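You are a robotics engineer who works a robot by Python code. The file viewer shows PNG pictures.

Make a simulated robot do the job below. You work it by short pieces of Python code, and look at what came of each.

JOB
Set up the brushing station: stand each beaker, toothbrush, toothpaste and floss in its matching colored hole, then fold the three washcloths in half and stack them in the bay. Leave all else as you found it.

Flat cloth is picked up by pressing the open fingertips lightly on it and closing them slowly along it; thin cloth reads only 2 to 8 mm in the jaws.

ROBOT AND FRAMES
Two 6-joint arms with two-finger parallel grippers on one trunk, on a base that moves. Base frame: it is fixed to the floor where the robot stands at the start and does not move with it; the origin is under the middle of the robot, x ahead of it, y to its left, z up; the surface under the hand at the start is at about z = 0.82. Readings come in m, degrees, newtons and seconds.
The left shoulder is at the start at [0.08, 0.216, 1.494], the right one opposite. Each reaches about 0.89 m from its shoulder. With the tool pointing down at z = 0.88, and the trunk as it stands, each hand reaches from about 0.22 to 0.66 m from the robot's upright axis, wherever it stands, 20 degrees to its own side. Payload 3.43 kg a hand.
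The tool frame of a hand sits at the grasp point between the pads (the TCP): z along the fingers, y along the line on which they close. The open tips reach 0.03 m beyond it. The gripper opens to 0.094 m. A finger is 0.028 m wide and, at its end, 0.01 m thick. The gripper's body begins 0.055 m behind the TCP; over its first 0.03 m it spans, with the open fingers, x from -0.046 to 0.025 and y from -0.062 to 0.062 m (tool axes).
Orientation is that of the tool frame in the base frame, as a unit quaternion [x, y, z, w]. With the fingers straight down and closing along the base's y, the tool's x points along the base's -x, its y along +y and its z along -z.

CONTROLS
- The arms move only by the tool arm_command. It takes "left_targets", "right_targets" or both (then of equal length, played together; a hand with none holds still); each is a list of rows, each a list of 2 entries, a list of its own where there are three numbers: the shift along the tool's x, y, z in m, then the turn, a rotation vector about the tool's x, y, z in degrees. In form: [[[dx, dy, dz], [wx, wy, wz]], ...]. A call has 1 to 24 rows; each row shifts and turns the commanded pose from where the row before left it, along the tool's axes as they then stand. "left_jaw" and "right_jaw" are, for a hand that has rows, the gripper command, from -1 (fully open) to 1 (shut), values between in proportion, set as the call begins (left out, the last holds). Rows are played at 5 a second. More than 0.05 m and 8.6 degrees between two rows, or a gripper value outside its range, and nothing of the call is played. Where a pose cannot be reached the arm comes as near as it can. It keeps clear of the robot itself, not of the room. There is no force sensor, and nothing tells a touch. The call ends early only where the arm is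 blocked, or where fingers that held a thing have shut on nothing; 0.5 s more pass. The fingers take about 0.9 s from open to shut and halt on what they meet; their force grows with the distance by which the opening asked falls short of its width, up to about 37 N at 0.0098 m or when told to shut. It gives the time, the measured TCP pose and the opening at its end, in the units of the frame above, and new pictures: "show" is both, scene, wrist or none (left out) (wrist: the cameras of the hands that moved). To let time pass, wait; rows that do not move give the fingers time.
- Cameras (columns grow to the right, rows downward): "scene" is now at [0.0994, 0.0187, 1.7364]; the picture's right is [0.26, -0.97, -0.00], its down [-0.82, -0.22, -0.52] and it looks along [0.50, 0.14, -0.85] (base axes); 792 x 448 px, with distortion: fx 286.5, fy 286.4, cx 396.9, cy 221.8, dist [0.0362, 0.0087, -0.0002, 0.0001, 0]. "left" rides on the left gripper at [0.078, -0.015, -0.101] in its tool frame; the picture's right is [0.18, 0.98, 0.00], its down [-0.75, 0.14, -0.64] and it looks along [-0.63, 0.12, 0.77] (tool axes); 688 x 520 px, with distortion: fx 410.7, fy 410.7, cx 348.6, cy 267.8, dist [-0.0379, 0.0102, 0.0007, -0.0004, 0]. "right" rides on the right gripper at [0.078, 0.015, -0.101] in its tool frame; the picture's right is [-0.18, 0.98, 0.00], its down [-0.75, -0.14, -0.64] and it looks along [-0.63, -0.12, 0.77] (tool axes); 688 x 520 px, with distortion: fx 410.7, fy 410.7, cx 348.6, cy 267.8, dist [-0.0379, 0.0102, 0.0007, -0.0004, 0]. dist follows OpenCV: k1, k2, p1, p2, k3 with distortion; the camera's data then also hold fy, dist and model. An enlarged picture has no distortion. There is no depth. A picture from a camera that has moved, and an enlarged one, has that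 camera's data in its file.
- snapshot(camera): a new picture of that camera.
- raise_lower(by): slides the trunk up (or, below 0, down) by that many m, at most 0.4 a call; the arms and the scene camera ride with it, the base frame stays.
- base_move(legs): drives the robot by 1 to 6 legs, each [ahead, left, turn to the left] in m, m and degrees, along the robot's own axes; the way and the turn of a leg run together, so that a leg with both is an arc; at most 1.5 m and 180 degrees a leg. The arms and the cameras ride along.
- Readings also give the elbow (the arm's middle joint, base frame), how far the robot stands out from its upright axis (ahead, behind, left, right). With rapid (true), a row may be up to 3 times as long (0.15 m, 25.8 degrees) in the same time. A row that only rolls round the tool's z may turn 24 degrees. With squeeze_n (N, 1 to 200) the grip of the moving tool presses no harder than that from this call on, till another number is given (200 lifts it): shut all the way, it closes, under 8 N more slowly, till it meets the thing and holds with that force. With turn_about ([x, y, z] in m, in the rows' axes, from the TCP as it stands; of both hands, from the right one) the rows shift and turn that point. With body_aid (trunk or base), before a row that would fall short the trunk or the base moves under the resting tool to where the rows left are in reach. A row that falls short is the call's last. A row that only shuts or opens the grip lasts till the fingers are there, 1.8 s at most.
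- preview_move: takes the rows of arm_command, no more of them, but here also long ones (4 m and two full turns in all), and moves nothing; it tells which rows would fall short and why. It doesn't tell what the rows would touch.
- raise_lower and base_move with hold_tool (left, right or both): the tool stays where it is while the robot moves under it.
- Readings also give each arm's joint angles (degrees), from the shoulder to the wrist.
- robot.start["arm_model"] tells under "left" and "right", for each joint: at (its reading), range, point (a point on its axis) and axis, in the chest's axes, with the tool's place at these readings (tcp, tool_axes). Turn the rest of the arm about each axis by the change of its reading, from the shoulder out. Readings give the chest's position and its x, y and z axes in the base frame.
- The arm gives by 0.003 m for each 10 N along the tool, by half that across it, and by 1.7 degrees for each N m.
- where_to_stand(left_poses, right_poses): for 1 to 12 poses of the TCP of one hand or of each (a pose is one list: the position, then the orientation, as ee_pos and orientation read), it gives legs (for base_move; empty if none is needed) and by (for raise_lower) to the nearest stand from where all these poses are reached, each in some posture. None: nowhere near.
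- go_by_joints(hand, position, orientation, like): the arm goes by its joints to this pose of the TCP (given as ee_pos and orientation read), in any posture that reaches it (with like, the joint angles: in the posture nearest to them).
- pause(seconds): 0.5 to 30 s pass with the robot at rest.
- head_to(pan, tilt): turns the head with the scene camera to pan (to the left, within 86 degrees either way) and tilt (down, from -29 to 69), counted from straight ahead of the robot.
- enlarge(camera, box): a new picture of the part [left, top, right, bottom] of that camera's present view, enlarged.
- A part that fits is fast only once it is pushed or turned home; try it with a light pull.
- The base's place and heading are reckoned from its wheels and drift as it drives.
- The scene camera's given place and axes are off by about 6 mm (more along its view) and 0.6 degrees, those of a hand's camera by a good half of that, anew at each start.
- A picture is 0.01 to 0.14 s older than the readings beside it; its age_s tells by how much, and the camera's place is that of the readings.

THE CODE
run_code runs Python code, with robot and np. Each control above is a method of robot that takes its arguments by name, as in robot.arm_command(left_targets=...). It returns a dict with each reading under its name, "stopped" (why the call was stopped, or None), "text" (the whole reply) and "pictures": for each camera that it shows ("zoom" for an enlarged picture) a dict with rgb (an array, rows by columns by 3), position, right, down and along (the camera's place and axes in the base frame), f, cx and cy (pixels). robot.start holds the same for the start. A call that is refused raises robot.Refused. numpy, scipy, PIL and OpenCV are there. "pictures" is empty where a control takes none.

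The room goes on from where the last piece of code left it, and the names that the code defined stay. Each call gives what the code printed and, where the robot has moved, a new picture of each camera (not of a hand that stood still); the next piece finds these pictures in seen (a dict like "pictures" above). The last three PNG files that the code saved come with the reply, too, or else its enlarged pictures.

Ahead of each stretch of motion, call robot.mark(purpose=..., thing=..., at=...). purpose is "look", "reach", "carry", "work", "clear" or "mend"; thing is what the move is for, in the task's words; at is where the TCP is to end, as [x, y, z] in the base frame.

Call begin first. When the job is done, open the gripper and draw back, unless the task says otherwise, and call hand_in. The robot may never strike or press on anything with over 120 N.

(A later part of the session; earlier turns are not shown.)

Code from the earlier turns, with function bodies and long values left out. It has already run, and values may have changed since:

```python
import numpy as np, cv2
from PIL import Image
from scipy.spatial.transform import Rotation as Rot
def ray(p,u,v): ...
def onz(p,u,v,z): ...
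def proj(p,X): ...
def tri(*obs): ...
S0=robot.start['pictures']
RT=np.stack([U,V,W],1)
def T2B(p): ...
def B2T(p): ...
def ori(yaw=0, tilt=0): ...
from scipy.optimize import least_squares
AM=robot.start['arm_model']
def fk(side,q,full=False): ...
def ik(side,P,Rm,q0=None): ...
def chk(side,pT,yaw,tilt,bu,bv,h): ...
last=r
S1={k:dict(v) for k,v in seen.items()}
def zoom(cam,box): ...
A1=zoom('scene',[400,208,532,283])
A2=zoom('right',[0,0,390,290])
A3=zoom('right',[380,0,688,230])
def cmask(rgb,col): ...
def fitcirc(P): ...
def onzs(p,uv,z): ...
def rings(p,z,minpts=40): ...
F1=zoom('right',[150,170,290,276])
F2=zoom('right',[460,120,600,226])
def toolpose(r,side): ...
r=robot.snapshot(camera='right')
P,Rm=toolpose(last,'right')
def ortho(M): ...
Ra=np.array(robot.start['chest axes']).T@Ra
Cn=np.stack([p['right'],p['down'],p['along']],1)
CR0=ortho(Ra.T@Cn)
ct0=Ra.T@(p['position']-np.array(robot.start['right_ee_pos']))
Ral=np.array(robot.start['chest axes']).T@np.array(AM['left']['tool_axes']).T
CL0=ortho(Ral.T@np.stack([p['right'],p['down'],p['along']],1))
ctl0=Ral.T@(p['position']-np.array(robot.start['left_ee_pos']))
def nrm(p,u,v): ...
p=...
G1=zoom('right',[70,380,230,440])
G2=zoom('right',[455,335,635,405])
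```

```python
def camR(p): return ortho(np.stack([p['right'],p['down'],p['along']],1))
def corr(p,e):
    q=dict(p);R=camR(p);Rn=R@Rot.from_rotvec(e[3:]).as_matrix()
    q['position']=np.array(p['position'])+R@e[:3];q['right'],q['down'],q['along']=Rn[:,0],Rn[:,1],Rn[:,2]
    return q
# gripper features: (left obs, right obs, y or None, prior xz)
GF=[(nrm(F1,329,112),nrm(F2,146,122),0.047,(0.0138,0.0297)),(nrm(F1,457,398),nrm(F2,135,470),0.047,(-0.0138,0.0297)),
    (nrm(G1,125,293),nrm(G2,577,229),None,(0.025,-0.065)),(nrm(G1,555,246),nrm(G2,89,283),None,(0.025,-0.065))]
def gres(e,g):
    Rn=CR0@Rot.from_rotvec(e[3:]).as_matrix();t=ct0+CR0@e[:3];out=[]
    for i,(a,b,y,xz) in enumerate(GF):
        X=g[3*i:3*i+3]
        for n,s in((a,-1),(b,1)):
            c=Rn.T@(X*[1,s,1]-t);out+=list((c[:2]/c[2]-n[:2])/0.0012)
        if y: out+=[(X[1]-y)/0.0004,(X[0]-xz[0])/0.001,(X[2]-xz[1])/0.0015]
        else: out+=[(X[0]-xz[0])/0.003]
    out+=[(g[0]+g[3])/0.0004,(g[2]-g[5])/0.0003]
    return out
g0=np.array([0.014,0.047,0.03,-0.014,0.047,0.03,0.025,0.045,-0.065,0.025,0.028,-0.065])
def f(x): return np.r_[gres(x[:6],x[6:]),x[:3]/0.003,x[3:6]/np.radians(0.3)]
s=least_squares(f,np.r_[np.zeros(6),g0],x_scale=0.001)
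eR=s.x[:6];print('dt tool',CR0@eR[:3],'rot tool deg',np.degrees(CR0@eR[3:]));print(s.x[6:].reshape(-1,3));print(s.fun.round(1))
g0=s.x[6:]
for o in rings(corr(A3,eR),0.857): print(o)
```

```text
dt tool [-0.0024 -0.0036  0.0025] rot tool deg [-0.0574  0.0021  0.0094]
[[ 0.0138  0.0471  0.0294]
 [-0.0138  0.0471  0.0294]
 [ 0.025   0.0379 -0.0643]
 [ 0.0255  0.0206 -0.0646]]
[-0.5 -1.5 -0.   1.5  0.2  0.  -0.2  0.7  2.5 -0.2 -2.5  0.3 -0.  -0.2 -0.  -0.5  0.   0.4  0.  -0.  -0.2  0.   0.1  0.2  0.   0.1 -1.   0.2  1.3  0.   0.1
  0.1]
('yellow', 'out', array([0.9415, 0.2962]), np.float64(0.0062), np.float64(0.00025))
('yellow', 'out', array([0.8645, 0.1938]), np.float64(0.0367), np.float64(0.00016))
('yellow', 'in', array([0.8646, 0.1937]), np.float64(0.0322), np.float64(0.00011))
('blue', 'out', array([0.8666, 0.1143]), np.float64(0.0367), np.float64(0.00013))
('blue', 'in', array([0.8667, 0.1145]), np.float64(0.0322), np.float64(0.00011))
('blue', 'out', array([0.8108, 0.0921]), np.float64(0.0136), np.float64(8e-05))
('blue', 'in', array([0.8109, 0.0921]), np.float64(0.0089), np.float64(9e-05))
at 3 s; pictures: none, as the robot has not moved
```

```python
from scipy.spatial.transform import Slerp
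def jaw(w): return float(np.clip(1-2*w/0.0939,-1,1))
def cur(side):
    return B2T(last[side+'_ee_pos']),Rot.from_quat(last[side+'_orientation'])
def sample(p0,r0,wps,rad=0.02):
    """wps: list of (posT, Rot or None, step m/row). Corner-rounded path -> list of (posT,Rot) rows"""
    P=[np.array(p0,float)];Rs=[r0];st=[]
    for w in wps:
        P.append(np.array(w[0],float));Rs.append(w[1] if w[1] is not None else Rs[-1]);st.append(w[2])
    dur=[max(np.linalg.norm(P[i+1]-P[i])/st[i],np.degrees((Rs[i].inv()*Rs[i+1]).magnitude())/8.0,1e-3) for i in range(len(st))]
    T=np.r_[0,np.cumsum(dur)];n=int(np.ceil(T[-1]-1e-6));sl=Slerp(T,Rot.concatenate(Rs));P=np.array(P)
    out=[]
    for k in range(1,n+1):
        t=min(T[-1]*k/n,T[-1]);out.append((np.array([np.interp(t,T,P[:,j]) for j in range(3)]),sl(t)))
    return out
def torows(p0,r0,poses):
    rows=[];p=T2B(p0);r=r0
    for q,rq in poses:
        q=T2B(q);rows.append([[float(x) for x in r.inv().apply(q-p)],[float(x) for x in np.degrees((r.inv()*rq).as_rotvec())]]);p=q;r=rq
    return rows
LOG=[]
def show(r,sides=('right',)):
    for s in sides:
        print('t',r['t'],s,'T',B2T(r[s+'_ee_pos']),'eul',(ori().inv()*Rot.from_quat(r[s+'_orientation'])).as_euler('zyx',degrees=True).round(1),'w',r[s+'_grip_width'],'q',r[s+'_joint angles'],'chest',r['chest position'][2],'stopped',r['stopped'])
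def go(side,wps,w=None,sq=None,pic='none',pre=0,post=0,preview=False,**kw):
    global last
    p0,r0=cur(side);rows=torows(p0,r0,sample(p0,r0,wps)) if wps else []
    Z=[[0,0,0],[0,0,0]];rows=[Z]*pre+rows+[Z]*post
    a={side+'_targets':rows}
    if preview: print(len(rows),robot.preview_move(**a)['text']);return
    if w is not None: a[side+'_jaw']=jaw(w)
    if sq is not None: a['squeeze_n']=sq
    last=robot.arm_command(show=pic,**a,**kw);show(last,(side,))
    return last
def mark(purpose,thing,pT): robot.mark(purpose=purpose,thing=thing,at=[float(x) for x in T2B(pT)])
YW=1.3
show(last)
go('right',[((0.755,0.012,1.06),ori(YW,20),0.03)],preview=True)
mark('reach','yellow beaker',(0.755,0.012,0.99))
r=go('right',[((0.755,0.012,1.06),ori(YW,20),0.03)],w=0.078,pic='wrist')
B1=dict(r['pictures']['right']);B1a=zoom('right',[0,0,688,345])
last=robot.raise_lower(by=-0.07);print(last['text']);show(last)
```

```text
t 3.1 right T [0.8281 0.0368 1.0951] eul [0.  0.  0.1] w 0.0939 q [0.5, 30.0, 0.0, 85.3, 0.0, -115.2, -0.5] chest 1.494 stopped None
3 every row is in reach
t 4.5 right T [0.754  0.0112 1.0603] eul [ -1.1 -20.   -0.4] w 0.078 q [4.7, 6.2, 0.0, 111.6, 2.1, -97.9, -5.1] chest 1.494 stopped None
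t: 5.9
left_ee_pos: [0.6313, 0.733, 0.9665]
left_orientation: [-0.13, 0.992, -0.001, 0.0]
left_grip_width: 0.0939
left_joint angles: [8.5, 24.0, 0.0, 84.2, 0.1, -108.2, -8.6]
left_elbow: [0.344, 0.608, 1.108]
right_ee_pos: [0.7252, 0.2068, 0.9908]
right_orientation: [-0.138, 0.975, 0.026, 0.172]
right_grip_width: 0.078
right_joint angles: [4.7, 6.3, 0.0, 111.6, 2.2, -98.0, -5.2]
right_elbow: [0.365, 0.133, 1.068]
trunk travel left (down, up): [-0.756, 0.084]
robot x, y, heading: [0.1558, 0.3076, 15.2]
stands out: [0.62, 0.39, 0.35, 0.36]
chest position: [0.1566, 0.3074, 1.424]
chest axes: [[0.9659, 0.2591, -0.0002], [-0.2591, 0.9659, 0.0], [0.0002, 0.0, 1.0]]
head pan, tilt: [15.1, 58.5]
t 5.9 right T [0.754  0.0107 0.9908] eul [ -1.1 -20.   -0.6] w 0.078 q [4.7, 6.3, 0.0, 111.6, 2.2, -98.0, -5.2] chest 1.424 stopped None
at 6 s; pictures: scene, right, left, 027_zoom.png
```

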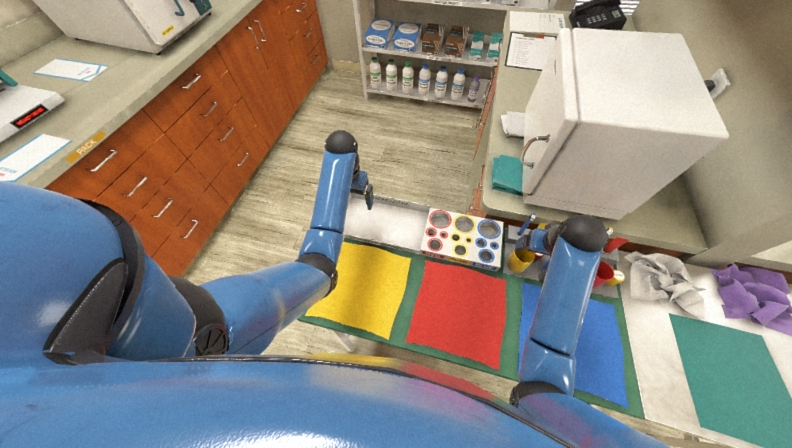

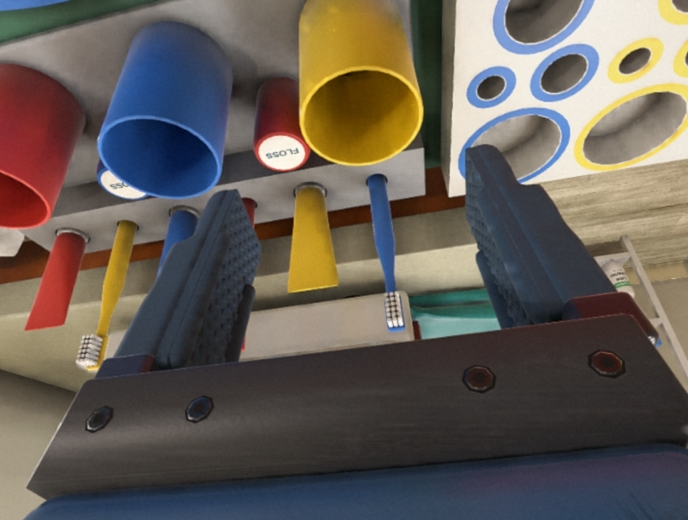

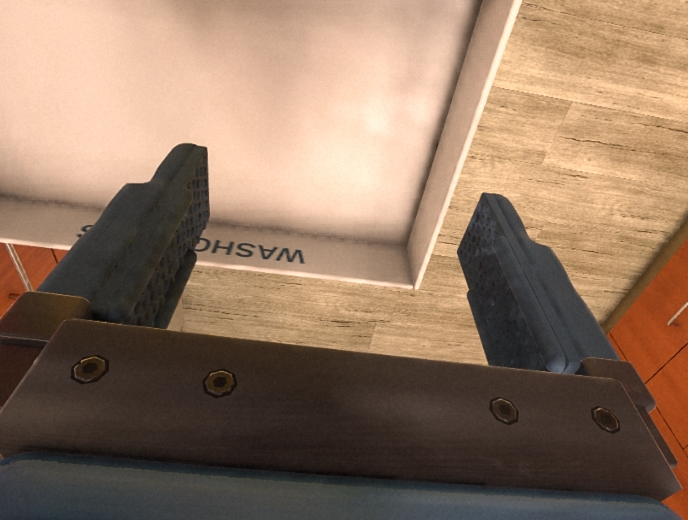

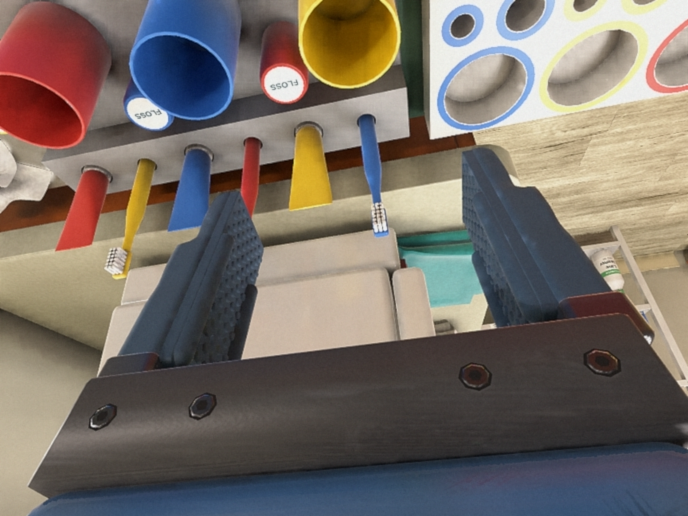

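```python
C0=dict(seen['right'])
C1=zoom('right',[240,0,460,200]);C2=zoom('right',[0,0,260,230]);C3=zoom('right',[440,0,688,200])
for p in (B1,B1a,C0,C1): print(p['position'],p['along'],p['right'],p['age_s'])
for p in (A3,B1a,C3):
    for o in rings(corr(p,eR),0.857): print(o)
    print()
```

```text
[0.6173 0.1919 1.1283] [ 0.8538  0.1261 -0.5051] [-0.1073  0.992   0.0664] 0.031
[0.6173 0.1919 1.1283] [ 0.8538  0.1261 -0.5051] [-0.1073  0.992   0.0664] 0.031
[0.6174 0.1914 1.0589] [ 0.8537  0.1262 -0.5052] [-0.1074  0.992   0.0662] 0.043
[0.6174 0.1914 1.0589] [ 0.8537  0.1262 -0.5052] [-0.1074  0.992   0.0662] 0.043
('yellow', 'out', array([0.9415, 0.2962]), np.float64(0.0062), np.float64(0.00025))
('yellow', 'out', array([0.8645, 0.1938]), np.float64(0.0367), np.float64(0.00016))
('yellow', 'in', array([0.8646, 0.1937]), np.float64(0.0322), np.float64(0.00011))
('blue', 'out', array([0.8666, 0.1143]), np.float64(0.0367), np.float64(0.00013))
('blue', 'in', array([0.8667, 0.1145]), np.float64(0.0322), np.float64(0.00011))
('blue', 'out', array([0.8108, 0.0921]), np.float64(0.0136), np.float64(8e-05))
('blue', 'in', array([0.8109, 0.0921]), np.float64(0.0089), np.float64(9e-05))

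('red', 'in', array([ 0.8281, -0.0373]), np.float64(0.0152), np.float64(0.00025))
('blue', 'out', array([0.8656, 0.1137]), np.float64(0.0359), np.float64(0.00035))
('blue', 'in', array([0.8655, 0.114 ]), np.float64(0.0325), np.float64(0.00026))
('blue', 'out', array([0.8102, 0.0915]), np.float64(0.0129), np.float64(0.00018))
('blue', 'in', array([0.8101, 0.0917]), np.float64(0.0095), np.float64(0.00019))

('yellow', 'out', array([0.863 , 0.1921]), np.float64(0.0366), np.float64(0.00022))
('yellow', 'in', array([0.8631, 0.1921]), np.float64(0.0314), np.float64(0.0002))
('yellow', 'out', array([0.808 , 0.1703]), np.float64(0.0137), np.float64(0.0001))
('yellow', 'in', array([0.8082, 0.1704]), np.float64(0.0084), np.float64(0.0002))
('blue', 'out', array([0.8101, 0.0914]), np.float64(0.0136), np.float64(0.0001))
('blue', 'in', array([0.8102, 0.0914]), np.float64(0.0087), np.float64(8e-05))
('blue', 'out', array([0.809 , 0.1318]), np.float64(0.018), np.float64(0.00012))
('blue', 'in', array([0.8091, 0.1318]), np.float64(0.0131), np.float64(8e-05))
at 6 s; pictures: 030_zoom.png, 031_zoom.png, 032_zoom.png
```

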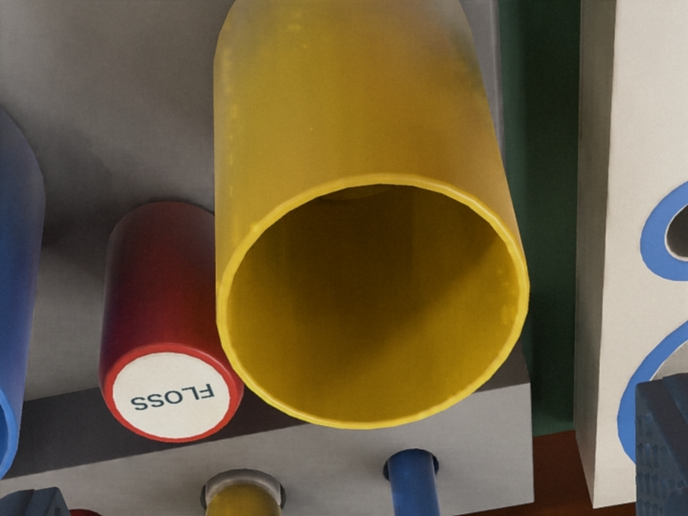

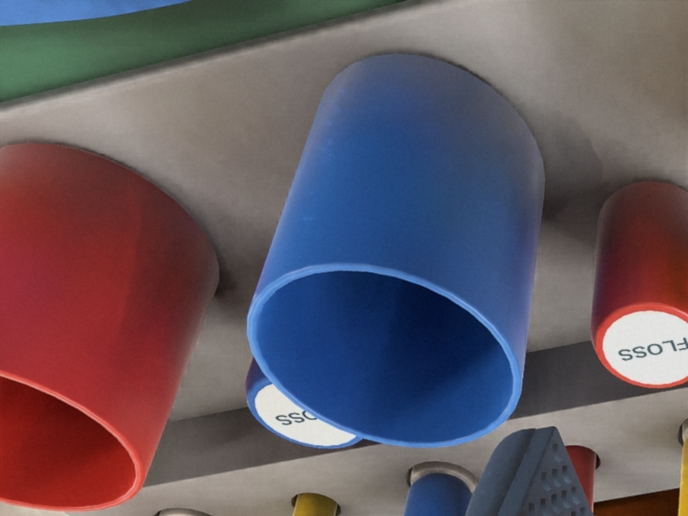

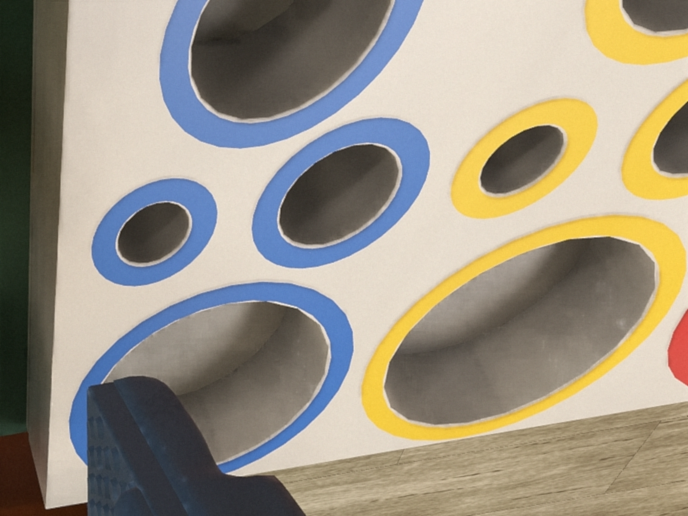

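```python
from scipy.ndimage import map_coordinates,gaussian_filter1d
def projT(p,X): return proj(p,np.atleast_2d(X)@RT.T)
def circ(c,r,n=72):
    a=np.linspace(0,2*np.pi,n,endpoint=False);return np.array(c)+r*np.c_[np.cos(a),np.sin(a),0*a]
def samp(p,uv):
    im=p['rgb'].astype(float)
    return np.stack([map_coordinates(im[...,k],[uv[...,1],uv[...,0]],order=1,mode='nearest') for k in range(3)],-1)
def colscore(c,col):
    s=c.sum(-1)+30
    if col=='red': return (c[...,0]-np.maximum(c[...,1],c[...,2]))/s
    if col=='yellow': return (np.minimum(c[...,0],c[...,1])-c[...,2])/s
    if col=='blue': return (c[...,2]-c[...,0])/s
def ringedge(p,c,r,col,dr=0.003,n=90):
    """outer edge of a coloured ring: colour inside, whitish outside"""
    rs=r+np.linspace(-dr,dr,41);UV=np.stack([projT(p,circ(c,x,n)) for x in rs],1)
    H,Wd=p['rgb'].shape[:2];C=samp(p,UV);S=colscore(C,col);out=[]
    for i in range(n):
        if UV[i].min()<2 or UV[i,:,0].max()>Wd-3 or UV[i,:,1].max()>H-3: continue
        s=S[i];k0=int(np.argmax(s[:28]));hi=s[k0];k1=k0+int(np.argmin(s[k0:]));lo=s[k1]
        if hi-lo<0.12 or C[i,k1].min()<90: continue
        # use raw-intensity channel for linear mixing
        ch={'red':1,'yellow':2,'blue':0}[col];y=C[i,:,ch];mid=(y[k0]+y[k1])/2
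        ks=[k for k in range(k0,k1) if y[k]<mid<=y[k+1]]
        if len(ks)!=1: continue
        k=ks[0];t=(mid-y[k])/(y[k+1]-y[k]);out.append(UV[i,k]*(1-t)+UV[i,k+1]*t)
    return np.array(out).reshape(-1,2)
COLS={'blue':-1,'yellow':0,'red':1};KIND=['beaker','brush','paste','floss']
# st: u0,v0,yaw,z,pitch, brush(a,b), paste(a,b), floss(a,b), radii x4
st=np.array([0.864,0.193,np.radians(1.4),0.856,0.08,-0.056,-0.0207,-0.056,0.02,-0.098,0.0,0.0367,0.0136,0.018,0.024])
def hole(col,kind,s=None):
    s=st if s is None else s
    a,b={'beaker':(0,0),'brush':s[5:7],'paste':s[7:9],'floss':s[9:11]}[kind];b=b+COLS[col]*s[4]
    c,n=np.cos(s[2]),np.sin(s[2]);return np.array([s[0]+c*a-n*b,s[1]+n*a+c*b,s[3]])
SV=[]
def addview(p,cam='right',e=None,dr=0.003):
    e=eR if e is None else e
    q=corr(p,e);obs=[]
    for col in COLS:
        for i,k in enumerate(KIND):
            uv=ringedge(q,hole(col,k),st[11+i],col,dr)
            if len(uv)>15: obs.append((col,k,uv))
    SV.append((p,cam,obs));print(cam,[(c[0],k,len(u)) for c,k,u in obs])
    return obs
# scene camera first guess: shift
eS=np.r_[camR(A1).T@T2B([0.005,0.009,0]),0,0,0]
A4=zoom('scene',[402,196,534,271])
for p in (A3,B1a,C3,C0): addview(p)
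def ba(use_scene=True):
    global st,eR,eS,g0
    def f(x):
        s,e,es,g=x[:15],x[15:21],x[21:27],x[27:39];off=x[39:].reshape(-1,3)
        out=[gres(e,g),e[:3]/0.003,e[3:]/np.radians(0.3),es[:3]/0.006,es[3:]/np.radians(0.6),off.ravel()/0.0004,(s-st)/0.05]
        for j,(p,cam,obs) in enumerate(SV):
            q=corr(p,e if cam=='right' else es);q['position']=q['position']+off[j]
            for col,k,uv in obs:
                X=onzs(q,uv,s[3]);d=np.linalg.norm(X[:,:2]-hole(col,k,s)[:2],axis=1)-s[11+KIND.index(k)]
                out.append(np.clip(d,-0.003,0.003)/0.0005)
        return np.concatenate(out)
    r=least_squares(f,np.r_[st,eR,eS,g0,np.zeros(3*len(SV))],x_scale=0.001,loss='soft_l1')
    x=r.x;st,eR,eS,g0=x[:15],x[15:21],x[21:27],x[27:39]
    print('st',st,'yaw',np.degrees(st[2]));print('eR tool',CR0@eR[:3],np.degrees(CR0@eR[3:]),'eS',eS[:3],np.degrees(eS[3:]));print('off',x[39:].reshape(-1,3),'rms',np.sqrt(np.mean(r.fun**2)))
addview(A1,'scene',eS,0.004);addview(A4,'scene',eS,0.004)
ba()
```

```text
right [('b', 'beaker', 90), ('b', 'brush', 72), ('b', 'paste', 52), ('y', 'beaker', 80), ('y', 'brush', 33), ('y', 'paste', 20), ('r', 'beaker', 47)]
right [('b', 'beaker', 90), ('b', 'brush', 77), ('b', 'paste', 42), ('r', 'beaker', 34)]
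right [('b', 'beaker', 73), ('b', 'brush', 90), ('b', 'paste', 90), ('b', 'floss', 49), ('y', 'beaker', 79), ('y', 'brush', 90), ('y', 'paste', 32), ('y', 'floss', 17)]
right [('b', 'beaker', 71), ('b', 'brush', 90), ('b', 'paste', 90), ('b', 'floss', 46), ('y', 'beaker', 70), ('y', 'brush', 90), ('y', 'paste', 17)]
scene [('b', 'beaker', 79), ('b', 'brush', 90), ('b', 'paste', 90), ('b', 'floss', 90), ('y', 'beaker', 89), ('y', 'brush', 90), ('y', 'paste', 90), ('y', 'floss', 90), ('r', 'beaker', 90), ('r', 'brush', 90), ('r', 'paste', 90), ('r', 'floss', 90)]
scene [('b', 'beaker', 77), ('b', 'brush', 90), ('b', 'paste', 89), ('b', 'floss', 80), ('y', 'beaker', 85), ('y', 'brush', 88), ('y', 'paste', 82), ('y', 'floss', 76), ('r', 'beaker', 88), ('r', 'brush', 90), ('r', 'paste', 90), ('r', 'floss', 81)]
st [ 0.8681  0.1941  0.0238  0.8551  0.0799 -0.0569 -0.0209 -0.0568  0.02   -0.0988  0.      0.0374  0.014   0.0185  0.0245] yaw 1.3618366578541177
eR tool [-0.0014 -0.0031  0.0032] [ 0.0571 -0.5564  0.2156] eS [0.0068 0.0035 0.0018] [ 0.6555 -0.7052 -0.2038]
off [[ 0.      0.0001 -0.    ]
 [-0.0001 -0.0001 -0.0002]
 [ 0.0001  0.     -0.0001]
 [-0.     -0.      0.0003]
 [-0.     -0.      0.    ]
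 [ 0.     -0.     -0.    ]] rms 0.23363668544117164
at 6 s; pictures: 033_zoom.png
```

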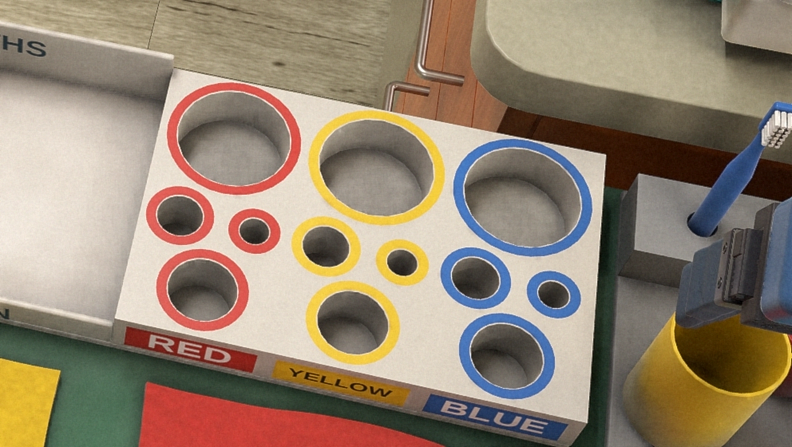

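```python
def gradedge(p,c,r,dr,sign,n=90,thr=6):
    rs=r+np.linspace(-dr,dr,41);UV=np.stack([projT(p,circ(c,x,n)) for x in rs],1)
    H,Wd=p['rgb'].shape[:2];I=samp(p,UV).sum(-1)/3;G=sign*gaussian_filter1d(I,1.5,axis=1,order=1);out=[]
    for i in range(n):
        if UV[i].min()<2 or UV[i,:,0].max()>Wd-3 or UV[i,:,1].max()>H-3: continue
        k=int(np.argmax(G[i]))
        if k<2 or k>38 or G[i,k]*10<thr: continue
        a,b,cc=G[i,k-1:k+2];t=0.5*(a-cc)/(a-2*b+cc);out.append(UV[i,k]+t*(UV[i,k+1]-UV[i,k-1])/2)
    return np.array(out).reshape(-1,2)
def fit3(obs,x0,fix={}):
    def f(x):
        o=[(np.linalg.norm(onzs(q,uv,x[2])[:,:2]-x[:2],axis=1)-x[3])/0.0003 for q,uv in obs if len(uv)]
        return np.concatenate(o+[[(x[k]-v)/1e-6 for k,v in fix.items()]])
    r=least_squares(f,x0,x_scale=0.001,loss='cauchy');return r.x,np.median(np.abs(r.fun))*0.3
def cR(p): return corr(p,eR)
def overlay(p,curves,name,pts=[]):
    im=p['rgb'].copy()
    for X in curves:
        uv=projT(p,X)
        cv2.polylines(im,[np.round(uv*16).astype(np.int32)],len(X)>2,(0,255,0),1,cv2.LINE_AA,4)
    for u in pts: cv2.circle(im,(int(u[0]),int(u[1])),1,(255,0,255),-1)
    Image.fromarray(im).save(name)
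bb,e=fit3([(cR(C2),np.array([(247,325),(522,385),(345,263),(425,447),(290,402),(460,298)])),(cR(A2),np.array([(188,55),(352,95),(290,161),(220,125),(330,30)]))],[0.79,-0.08,0.9,0.029]);print('blue outer',bb,e)
yb,e=fit3([(cR(C1),np.array([(218,315),(528,295),(375,174),(365,428)]))],[0.79,0.01,0.9,0.029],{2:bb[2]});print('yellow outer',yb,e)
rb,e=fit3([(cR(C2),np.array([(142,475),(90,511),(0,372),(90,411),(0,501)])),(cR(A2),np.array([(110,170),(65,216),(0,60),(75,105),(0,192)]))],[0.79,-0.18,0.9,0.029],{2:bb[2]});print('red outer',rb,e)
for nm,x,views in (('blue',bb,(A2,B1a,C2,C0)),('yellow',yb,(A2,B1a,C1,C0)),('red',rb,(A2,B1a,C2,C0))):
    obs=[(cR(p),gradedge(cR(p),x[:3],x[3]-0.002,0.0015,+1)) for p in views]
    print(nm,'inner',fit3(obs,x),[len(o[1]) for o in obs])
# floss labels (white disc)
fl={}
for nm,x0,views in (('red',[0.815,-0.035,0.875,0.0135],(A2,B1a,C1,C2)),):
    X,_=tri((cR(A2),451,127),(cR(C1),171,394));x=np.r_[B2T(X),0.0135];print(x,_)
    obs=[(cR(p),gradedge(cR(p),x[:3],x[3],0.002,-1)) for p in views];fl[nm]=fit3(obs,x)[0];print('floss',fl[nm])
print('blue floss',B2T(onz(cR(A2),228,180,fl['red'][2])))
for nm,a,b in [('bbrush hole',(A2,602,224),(C1,411,465)),('bbrush top',(A2,599,352),(C0,396,330)),('ypaste tl',(A2,443,335),(C0,288,293)),('ypaste tr',(A2,522,319),(C0,338,286)),('rpaste tl',(A2,27,418),(C0,24,330)),('ypaste hole',(A2,505,246),(C1,243,496)),('rack back left',(A2,682,261),(C1,534,502)),('rack front left',(A2,667,159),(C1,529,383)),('rack foot left',(A2,661,141),(C1,521,340))]:
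    X,r=tri((cR(a[0]),*a[1:]),(cR(b[0]),*b[1:]));print(nm,B2T(X),r)
overlay(cR(C2),[circ([*bb[:2],z],bb[3]) for z in (bb[2],0.826)]+[circ([*rb[:2],z],rb[3]) for z in (bb[2],0.826)]+[circ([*fl['red'][:2],z],0.016) for z in (fl['red'][2],0.826)],'o1.png')
overlay(cR(C1),[circ([*yb[:2],z],yb[3]) for z in (bb[2],0.826)]+[circ([*fl['red'][:2],z],0.016) for z in (fl['red'][2],0.826)],'o2.png')
qs=corr(A4,eS)
overlay(qs,[circ(hole(c,k)-[0,0,d],r) for c in COLS for k,r in zip(KIND,(0.032,0.0085,0.013,0.019)) for d in (0,0.03)],'o3.png')
```

```text
blue outer [ 0.7838 -0.0851  0.9026  0.0288] 0.17329774362411995
yellow outer [0.7812 0.0166 0.9026 0.0286] 0.025921661319084497
red outer [ 0.7863 -0.1881  0.9026  0.0285] 0.12527731511046206
blue inner (array([ 0.7839, -0.0856,  0.9022,  0.0269]), np.float64(0.09766515238870956)) [73, 90, 90, 90]
yellow inner (array([0.7814, 0.0163, 0.9023, 0.0269]), np.float64(0.09446400441608105)) [47, 69, 90, 90]
red inner (array([ 0.7864, -0.1884,  0.9022,  0.0268]), np.float64(0.13834092362353773)) [54, 61, 45, 38]
[ 0.8176 -0.0336  0.8741  0.0135] [0.0001, 0.0001]
floss [ 0.8176 -0.0337  0.8751  0.0135]
blue floss [ 0.8194 -0.1362  0.8751]
bbrush hole [0.8767 0.0188 0.8552] [0.0002, 0.0002]
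bbrush top [0.88   0.0184 0.9694] [0.0, 0.0]
ypaste tl [ 0.8796 -0.0476  0.9354] [0.0001, 0.0001]
ypaste tr [ 0.8786 -0.0141  0.9357] [0.0004, 0.0004]
rpaste tl [ 0.885  -0.2477  0.9338] [0.0002, 0.0002]
ypaste hole [ 0.8784 -0.0308  0.8551] [0.0001, 0.0001]
rack back left [0.9029 0.0543 0.8545] [0.0001, 0.0001]
rack front left [0.8535 0.0533 0.8539] [0.0004, 0.0004]
rack foot left [0.8481 0.0523 0.8436] [0.0001, 0.0001]
at 6 s; pictures: o1.png, o2.png, o3.png
```

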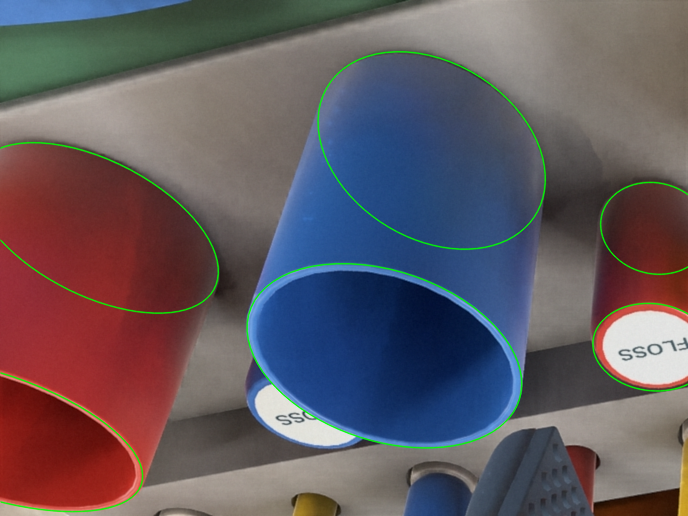

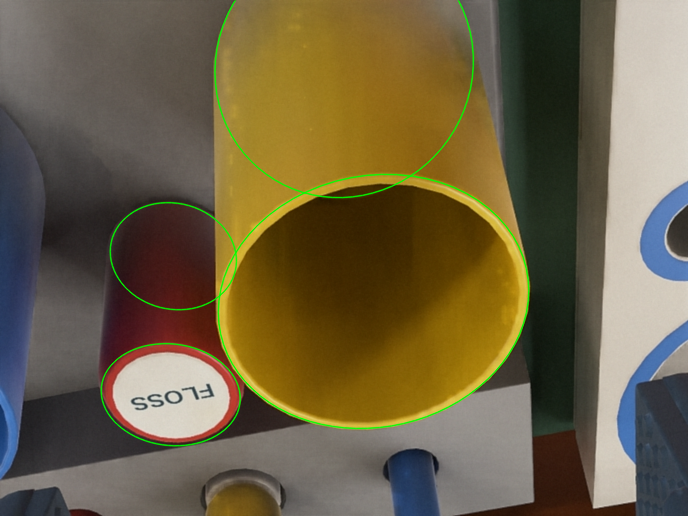

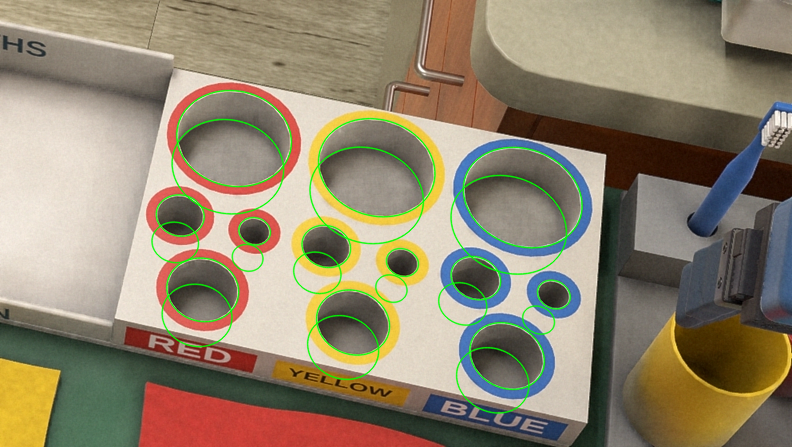

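```python
# finger profile, from the zoom
Rn=CR0@Rot.from_rotvec(eR[3:]).as_matrix();tn=ct0+CR0@eR[:3]
for u,v in [(305,120),(425,285),(535,290),(688,480)]:
    d=Rn@nrm(F2,u,v);print([ (tn+d*(x-tn[0])/d[0]).round(4) for x in (0.012,0.006)])
BK={'yellow':np.array([0.7814,0.0163]),'blue':np.array([0.7839,-0.0856]),'red':np.array([0.7864,-0.1884])}
Rb=ori(YW,20)
def tcpfor(G,R,zt): return np.array(G,float)-B2T(R.apply([0,0,zt]))
g=tcpfor([*BK['yellow'],0.891],Rb,0.018);print(g)
mark('reach','yellow beaker',g)
go('right',[(g+[-0.006,0,0.025],Rb,0.03),(g,Rb,0.0125)])
go('right',[],w=0,sq=15,post=1)
D1=zoom('right',[170,0,560,300])
```

```text
[array([0.012 , 0.0577, 0.0292]), array([0.006 , 0.0619, 0.041 ])]
[array([0.012 , 0.0572, 0.0062]), array([0.006 , 0.0613, 0.0157])]
[array([0.012 , 0.0624, 0.0037]), array([0.006 , 0.067 , 0.0131])]
[array([ 0.012 ,  0.0619, -0.0158]), array([ 0.006 ,  0.0665, -0.0082])]
[0.7752 0.0162 0.9079]
t 7.4 right T [0.775  0.0161 0.9069] eul [ -1.6 -20.   -0.8] w 0.078 q [3.8, 6.4, 0.0, 96.0, 2.0, -82.5, -5.3] chest 1.424 stopped None
t 9.1 right T [0.7754 0.0159 0.9075] eul [ -1.6 -19.9  -0.7] w 0.0573 q [3.8, 6.5, 0.0, 95.9, 2.0, -82.6, -5.3] chest 1.424 stopped None
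at 9 s; pictures: scene, right, 036_zoom.png
```

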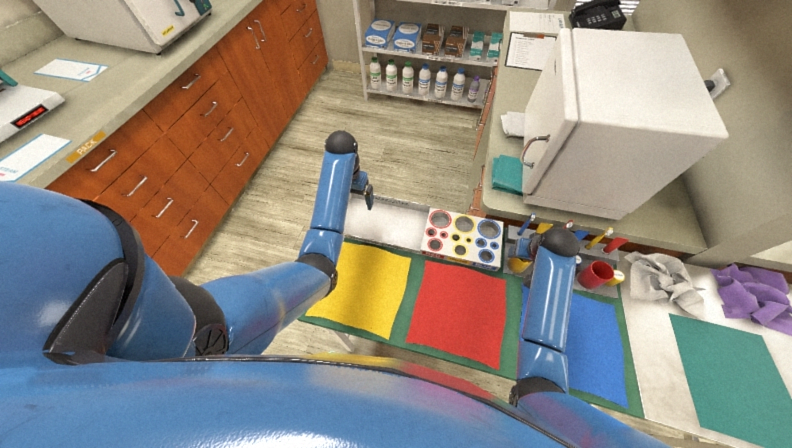

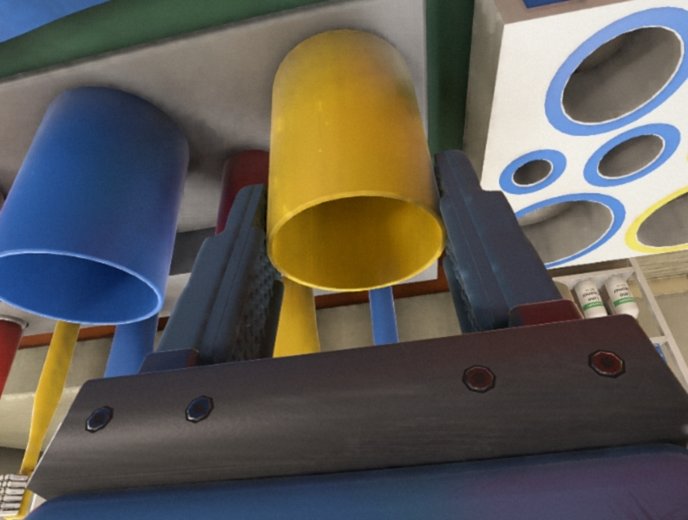

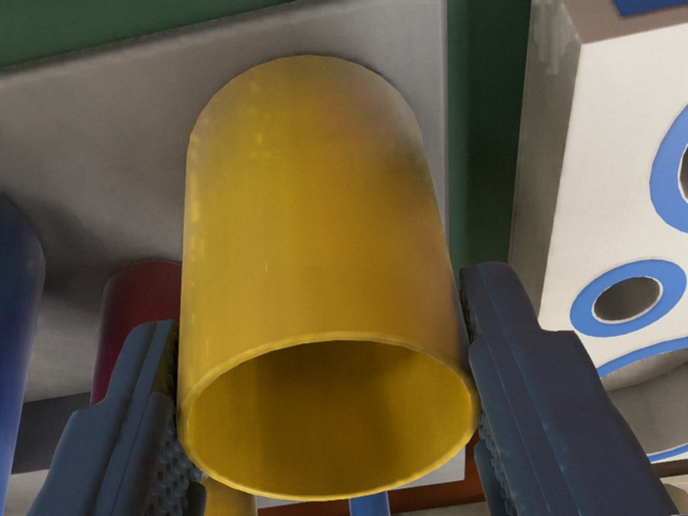

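```python
D0=dict(seen['right']);D2=zoom('right',[480,0,688,270]);addview(D2);ba()
q=cR(D1);print(fit3([(q,gradedge(q,[*BK['yellow'],0.9025],0.0269,0.0015,+1))],[*BK['yellow'],0.9025,0.0269],{3:0.0269}))
print(fit3([(q,np.array([(178,425),(480,415),(330,332),(310,501)]))],[*BK['yellow'],0.9025,0.0287],{3:0.0287}))
p0,_=cur('right')
h=hole('yellow','beaker');hv=tcpfor([h[0],h[1],0.891+0.038],Rb,0.018)
mark('carry','yellow beaker',hv-[0,0,0.04])
go('right',[(p0+[0,0,0.012],Rb,0.012),(p0+[0,0.003,0.045],Rb,0.03),(p0+[0.008,0.04,0.055],Rb,0.04),(hv+[-0.012,-0.025,0.012],Rb,0.045),(hv,Rb,0.016)])
E1=zoom('right',[150,0,590,330])
```

```text
right [('b', 'beaker', 50), ('b', 'brush', 87), ('b', 'paste', 90), ('b', 'floss', 68), ('y', 'beaker', 44), ('y', 'brush', 27)]
st [ 0.868   0.194   0.0236  0.8552  0.0798 -0.0568 -0.0209 -0.0568  0.02   -0.0987  0.      0.0374  0.014   0.0185  0.0244] yaw 1.3526662733851327
eR tool [-0.0015 -0.0031  0.0034] [ 0.0531 -0.5478  0.2248] eS [0.0071 0.0037 0.0025] [ 0.6675 -0.7019 -0.1977]
off [[-0.      0.     -0.    ]
 [-0.0001 -0.0001 -0.0002]
 [ 0.      0.      0.    ]
 [-0.     -0.0001  0.0004]
 [-0.     -0.      0.    ]
 [ 0.     -0.     -0.    ]
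 [ 0.0001  0.0001 -0.0001]] rms 0.23200206777095414
(array([0.7816, 0.0158, 0.9023, 0.0269]), np.float64(0.16287200562454737))
(array([0.7815, 0.0159, 0.9026, 0.0287]), np.float64(0.1232515675190296))
t 11.2 right T [0.8623 0.1943 0.9455] eul [ -1.6 -20.   -0.2] w 0.0573 q [-17.8, 24.9, 0.0, 76.6, -5.9, -82.4, 15.9] chest 1.424 stopped None
at 11 s; pictures: scene, right, 038_zoom.png, 040_zoom.png
```

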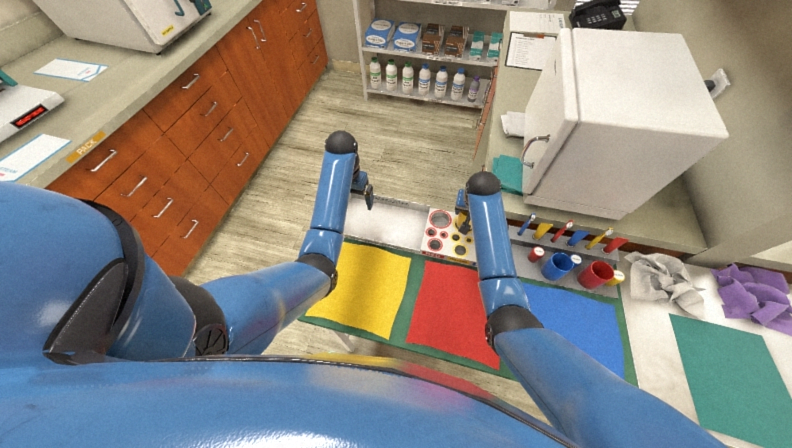

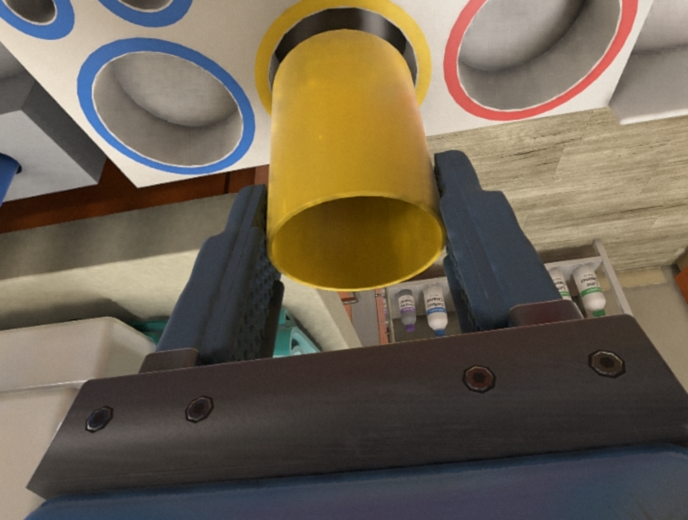

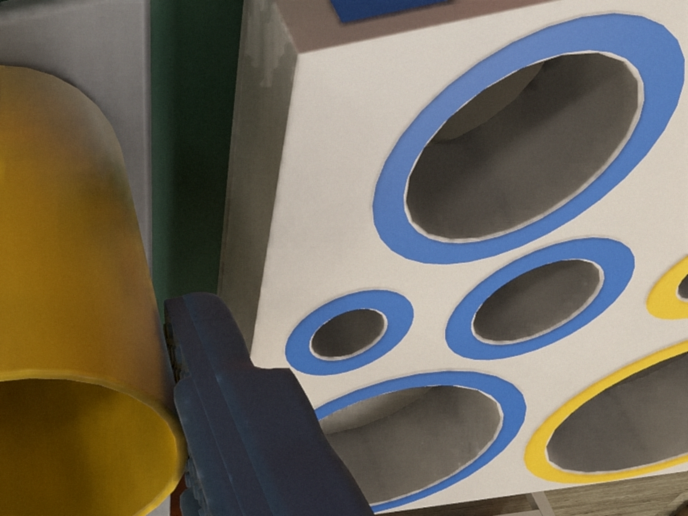

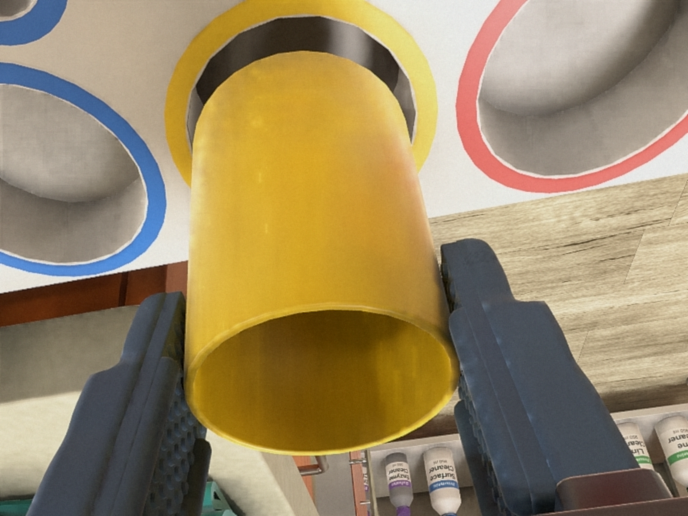

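```python
E0=dict(seen['right'])
def local(p,verbose=True):
    """shift of the station seen in this picture against the model"""
    q=cR(p);obs=[]
    for col in COLS:
        for i,k in enumerate(KIND):
            c=hole(col,k)
            if ((T2B(c)-q['position'])@q['along'])<0.03: continue
            uv=ringedge(q,c,st[11+i],col)
            if len(uv)>15: obs.append((onzs(q,uv,st[3])[:,:2],c[:2],st[11+i]))
    if not obs: return None
    r=least_squares(lambda x:np.concatenate([(np.linalg.norm(X-c-x,axis=1)-rr)/0.0003 for X,c,rr in obs]),[0,0],x_scale=0.001,loss='cauchy')
    if verbose: print('local shift',r.x,'n',[len(o[0]) for o in obs],'med',np.median(np.abs(r.fun))*0.3)
    return r.x
local(E0);local(E1)
addview(E0);addview(E1);ba();local(E0)
q=cR(E1);x,e=fit3([(q,np.array([(185,385),(459,372),(320,303),(305,455)]))],[0.868,0.194,0.94,0.0287],{3:0.0287});print(x,e)
bt=fit3([(q,np.array([(305,51),(197,125),(240,69),(370,68),(404,115)]))],[0.868,0.194,x[2]-0.0755,0.0287],{2:x[2]-0.0755,3:0.0287});print(bt)
print(hole('yellow','beaker'))
```

```text
local shift [0.0006 0.0004] n [84, 35, 25, 38, 58] med 0.05177539394851661
local shift [0.0007 0.0004] n [45, 41, 44] med 0.07478754851418525
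right [('b', 'beaker', 84), ('b', 'brush', 35), ('b', 'paste', 25), ('y', 'beaker', 38), ('r', 'beaker', 58)]
right [('b', 'beaker', 45), ('y', 'beaker', 41), ('r', 'beaker', 44)]
st [ 0.8682  0.1942  0.0228  0.8553  0.0799 -0.0569 -0.021  -0.0569  0.02   -0.0989  0.      0.0374  0.0141  0.0185  0.0245] yaw 1.3080302020085912
eR tool [-0.0012 -0.0029  0.0028] [ 0.0848 -0.5585  0.2689] eS [0.0061 0.0038 0.0009] [ 0.6978 -0.6776 -0.1637]
off [[ 0.      0.0001  0.0002]
 [-0.     -0.     -0.0001]
 [ 0.0001  0.0001  0.    ]
 [ 0.     -0.      0.0004]
 [-0.     -0.      0.0001]
 [ 0.     -0.     -0.0001]
 [ 0.0002  0.0002 -0.0002]
 [-0.0002 -0.0001 -0.    ]
 [-0.0002 -0.0002 -0.0002]] rms 0.23077664611181586
local shift [0.0002 0.0001] n [82, 36, 25, 38, 58] med 0.03777430360206793
[0.8685 0.1942 0.9406 0.0287] 0.10189425244927498
(array([0.8681, 0.194 , 0.8651, 0.0287]), np.float64(0.034924228713699434))
[0.8682 0.1942 0.8553]
at 11 s; pictures: none, as the robot has not moved
```

```python
p0,_=cur('right')
mark('carry','yellow beaker',p0-[0,0,0.039])
go('right',[(p0+[0,0,-0.015],Rb,0.008),(p0+[0,0,-0.033],Rb,0.01),(p0+[0,0,-0.039],Rb,0.006)])
pl=cur('right')[0]
mark('clear','yellow beaker',pl+[-0.012,0,0.045])
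go('right',[],w=0.078,post=1,pic='wrist');E2=dict(last['pictures']['right'])
g=tcpfor([*BK['blue'],0.891],Rb,0.018)
mark('reach','blue beaker',g)
go('right',[(pl+[-0.003,0,0.015],Rb,0.015),(pl+[-0.014,0,0.048],Rb,0.035),((0.79,0.1,0.965),Rb,0.048),(g+[-0.014,0.02,0.055],Rb,0.048),(g+[-0.008,0,0.035],Rb,0.03),(g,Rb,0.0125)])
Image.fromarray(E2['rgb']).save('o1.png')
```

```text
t 12.4 right T [0.8621 0.1939 0.9075] eul [ -1.1 -19.9  -0.5] w 0.0573 q [-17.6, 24.7, 0.0, 70.1, -5.6, -75.7, 17.0] chest 1.424 stopped None
t 13.4 right T [0.8612 0.1936 0.9059] eul [ -1.1 -19.9  -0.5] w 0.0783 q [-17.6, 24.5, 0.0, 70.2, -5.6, -75.5, 17.0] chest 1.4239 stopped None
t 16.4 right T [ 0.7781 -0.0854  0.9079] eul [ -1.6 -20.   -0.8] w 0.0783 q [17.8, 9.8, 0.0, 91.7, 6.8, -82.6, -19.0] chest 1.424 stopped None
at 16 s; pictures: scene, right, o1.png
```

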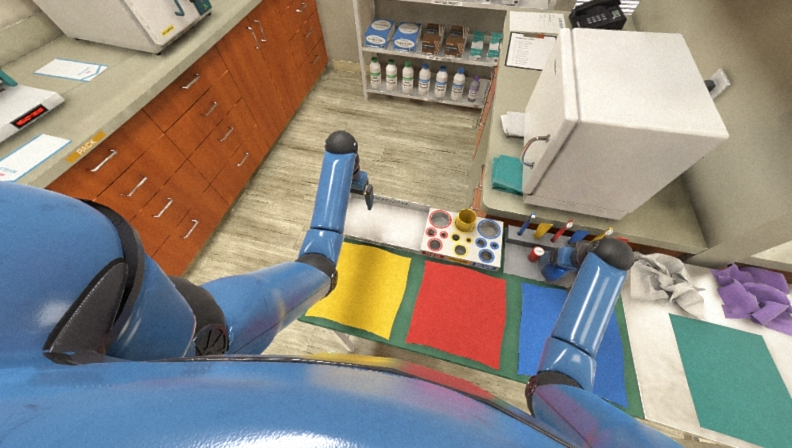

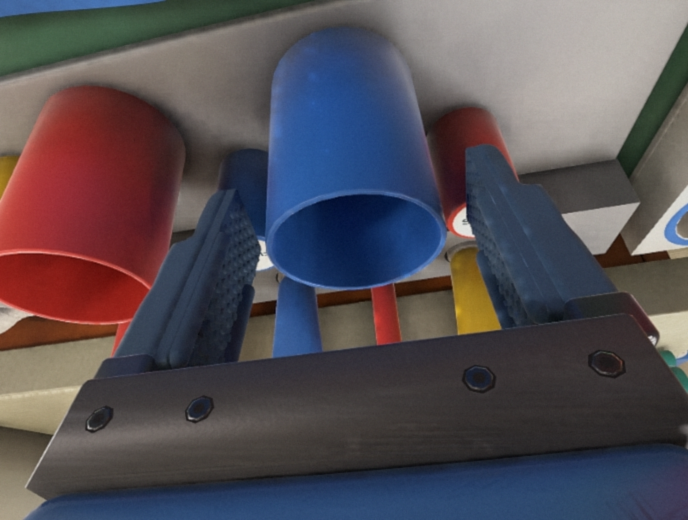

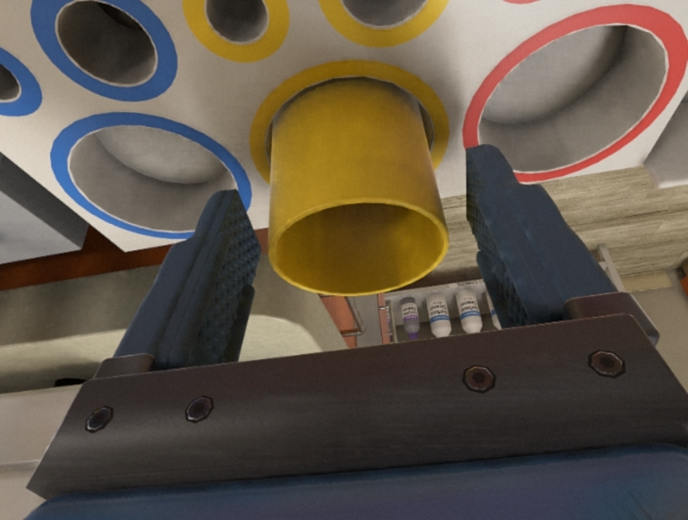

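```python
def rim(p,x0):
    q=cR(p);x=np.array([*x0,0.0269])
    for dr in (0.0025,0.0012):
        x,e=fit3([(q,gradedge(q,x[:3],0.0269,dr,+1))],x,{3:0.0269})
    return x,e
def carry_beaker(col):
    go('right',[],w=0,sq=15,post=1)
    p0,_=cur('right');h=hole(col,'beaker');hv=tcpfor([h[0],h[1],0.891+0.038],Rb,0.018)
    mark('carry',col+' beaker',hv-[0,0,0.038])
    wp=[(p0+[0,0,0.012],Rb,0.012),(p0+[-0.006,0.002,0.05],Rb,0.035),(p0+[-0.012,0.035,0.068],Rb,0.045)]
    if col=='blue': wp+=[((0.775,0.05,0.972),Rb,0.048),(hv+[-0.05,-0.012,0.018],Rb,0.04),(hv+[-0.012,-0.003,0.006],Rb,0.03),(hv,Rb,0.014)]
    else: wp+=[((0.765,0.12,0.972),Rb,0.048),((0.785,0.23,0.965),Rb,0.048),(hv+[-0.045,0.002,0.014],Rb,0.04),(hv+[-0.012,0.002,0.005],Rb,0.03),(hv,Rb,0.014)]
    go('right',wp)
    Z=zoom('right',[150,0,590,330]);local(Z)
    print('rim',rim(Z,[h[0],h[1],0.9405]),'hole',h)
    overlay(cR(Z),[circ([h[0],h[1],z],0.0287) for z in (0.865,0.9405)]+[circ(h,0.032)],'o1.png')
    return p0
pk=carry_beaker('blue')
```

```text
t 18.0 right T [ 0.7786 -0.0855  0.9071] eul [ -1.6 -20.   -0.8] w 0.0575 q [17.8, 9.9, 0.0, 91.5, 6.7, -82.5, -19.0] chest 1.424 stopped None
t 20.5 right T [0.8643 0.1142 0.9454] eul [ -1.  -20.1  -0.2] w 0.0574 q [-8.7, 22.1, 0.0, 81.1, -2.8, -83.2, 7.4] chest 1.4239 stopped None
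local shift [-0.0002 -0.0003] n [41, 23] med 0.04941656320804969
rim (array([0.8676, 0.1151, 0.9428, 0.0269]), np.float64(0.2002351401919518)) hole [0.8701 0.1143 0.8553]
at 20 s; pictures: scene, right, o1.png
```

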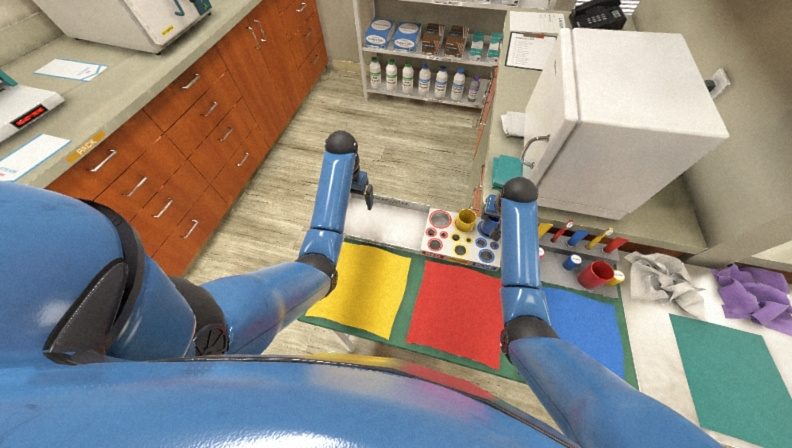

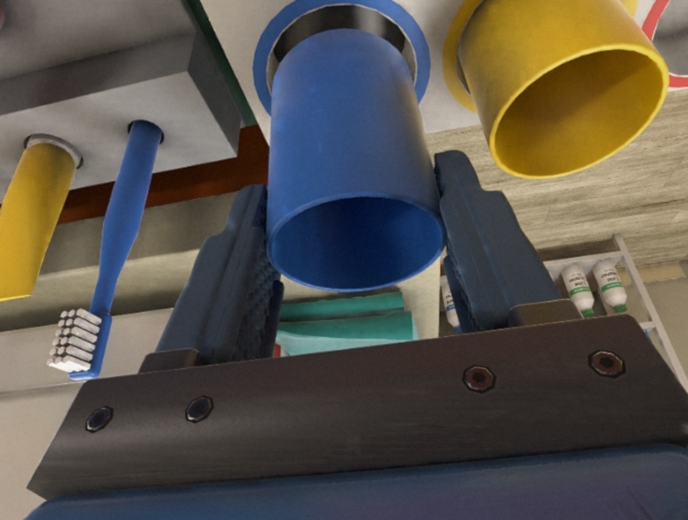

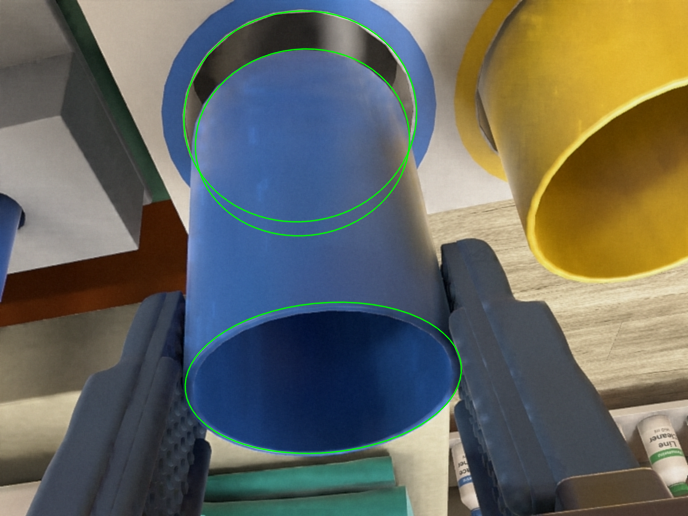

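```python
H1=zoom('right',[0,100,240,400])
p0,_=cur('right');dz=p0[2]-pk[2]
mark('carry','blue beaker',p0-[0,0,dz])
go('right',[(p0+[0,0,-0.015],Rb,0.008),(p0+[0,0,-0.033],Rb,0.01),(p0+[0,0,-dz],Rb,0.006)])
pl=cur('right')[0]
mark('clear','blue beaker',pl+[-0.012,0,0.045])
go('right',[],w=0.0655,post=1,pic='wrist');E2=dict(last['pictures']['right'])
g=tcpfor([*BK['red'],0.891],Rb,0.018)
mark('reach','red beaker',g)
go('right',[(pl+[-0.003,0,0.015],Rb,0.015),(pl+[-0.018,0,0.046],Rb,0.035),((0.79,0.06,0.96),Rb,0.048)]+[((0.768,-0.01,0.962),Rb,0.048),(g+[-0.014,0.02,0.05],Rb,0.048),(g+[-0.008,0,0.035],Rb,0.03)],pic='wrist')
H2=zoom('right',[0,0,688,400])
print(rim(H2,[*BK['red'],0.9025]))
overlay(cR(H2),[circ([*BK['red'],z],0.0287) for z in (0.827,0.9025)],'o1.png');Image.fromarray(H1['rgb']).save('o2.png')
```

```text
t 21.8 right T [0.8648 0.1138 0.9077] eul [ -1.7 -20.3  -0.4] w 0.0574 q [-8.6, 21.7, 0.0, 74.8, -2.6, -76.4, 7.1] chest 1.424 stopped None
t 22.7 right T [0.8644 0.1137 0.908 ] eul [ -1.7 -20.3  -0.4] w 0.0654 q [-8.6, 21.6, 0.0, 75.0, -2.6, -76.5, 7.0] chest 1.424 stopped None
t 25.3 right T [ 0.7713 -0.1881  0.9421] eul [ -1.1 -19.6  -0.6] w 0.0654 q [30.5, 16.5, 0.0, 88.7, 10.4, -88.6, -30.3] chest 1.424 stopped None
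(array([ 0.786 , -0.1884,  0.9027,  0.0269]), np.float64(0.08443914254889147))
at 25 s; pictures: scene, right, o1.png, o2.png
```

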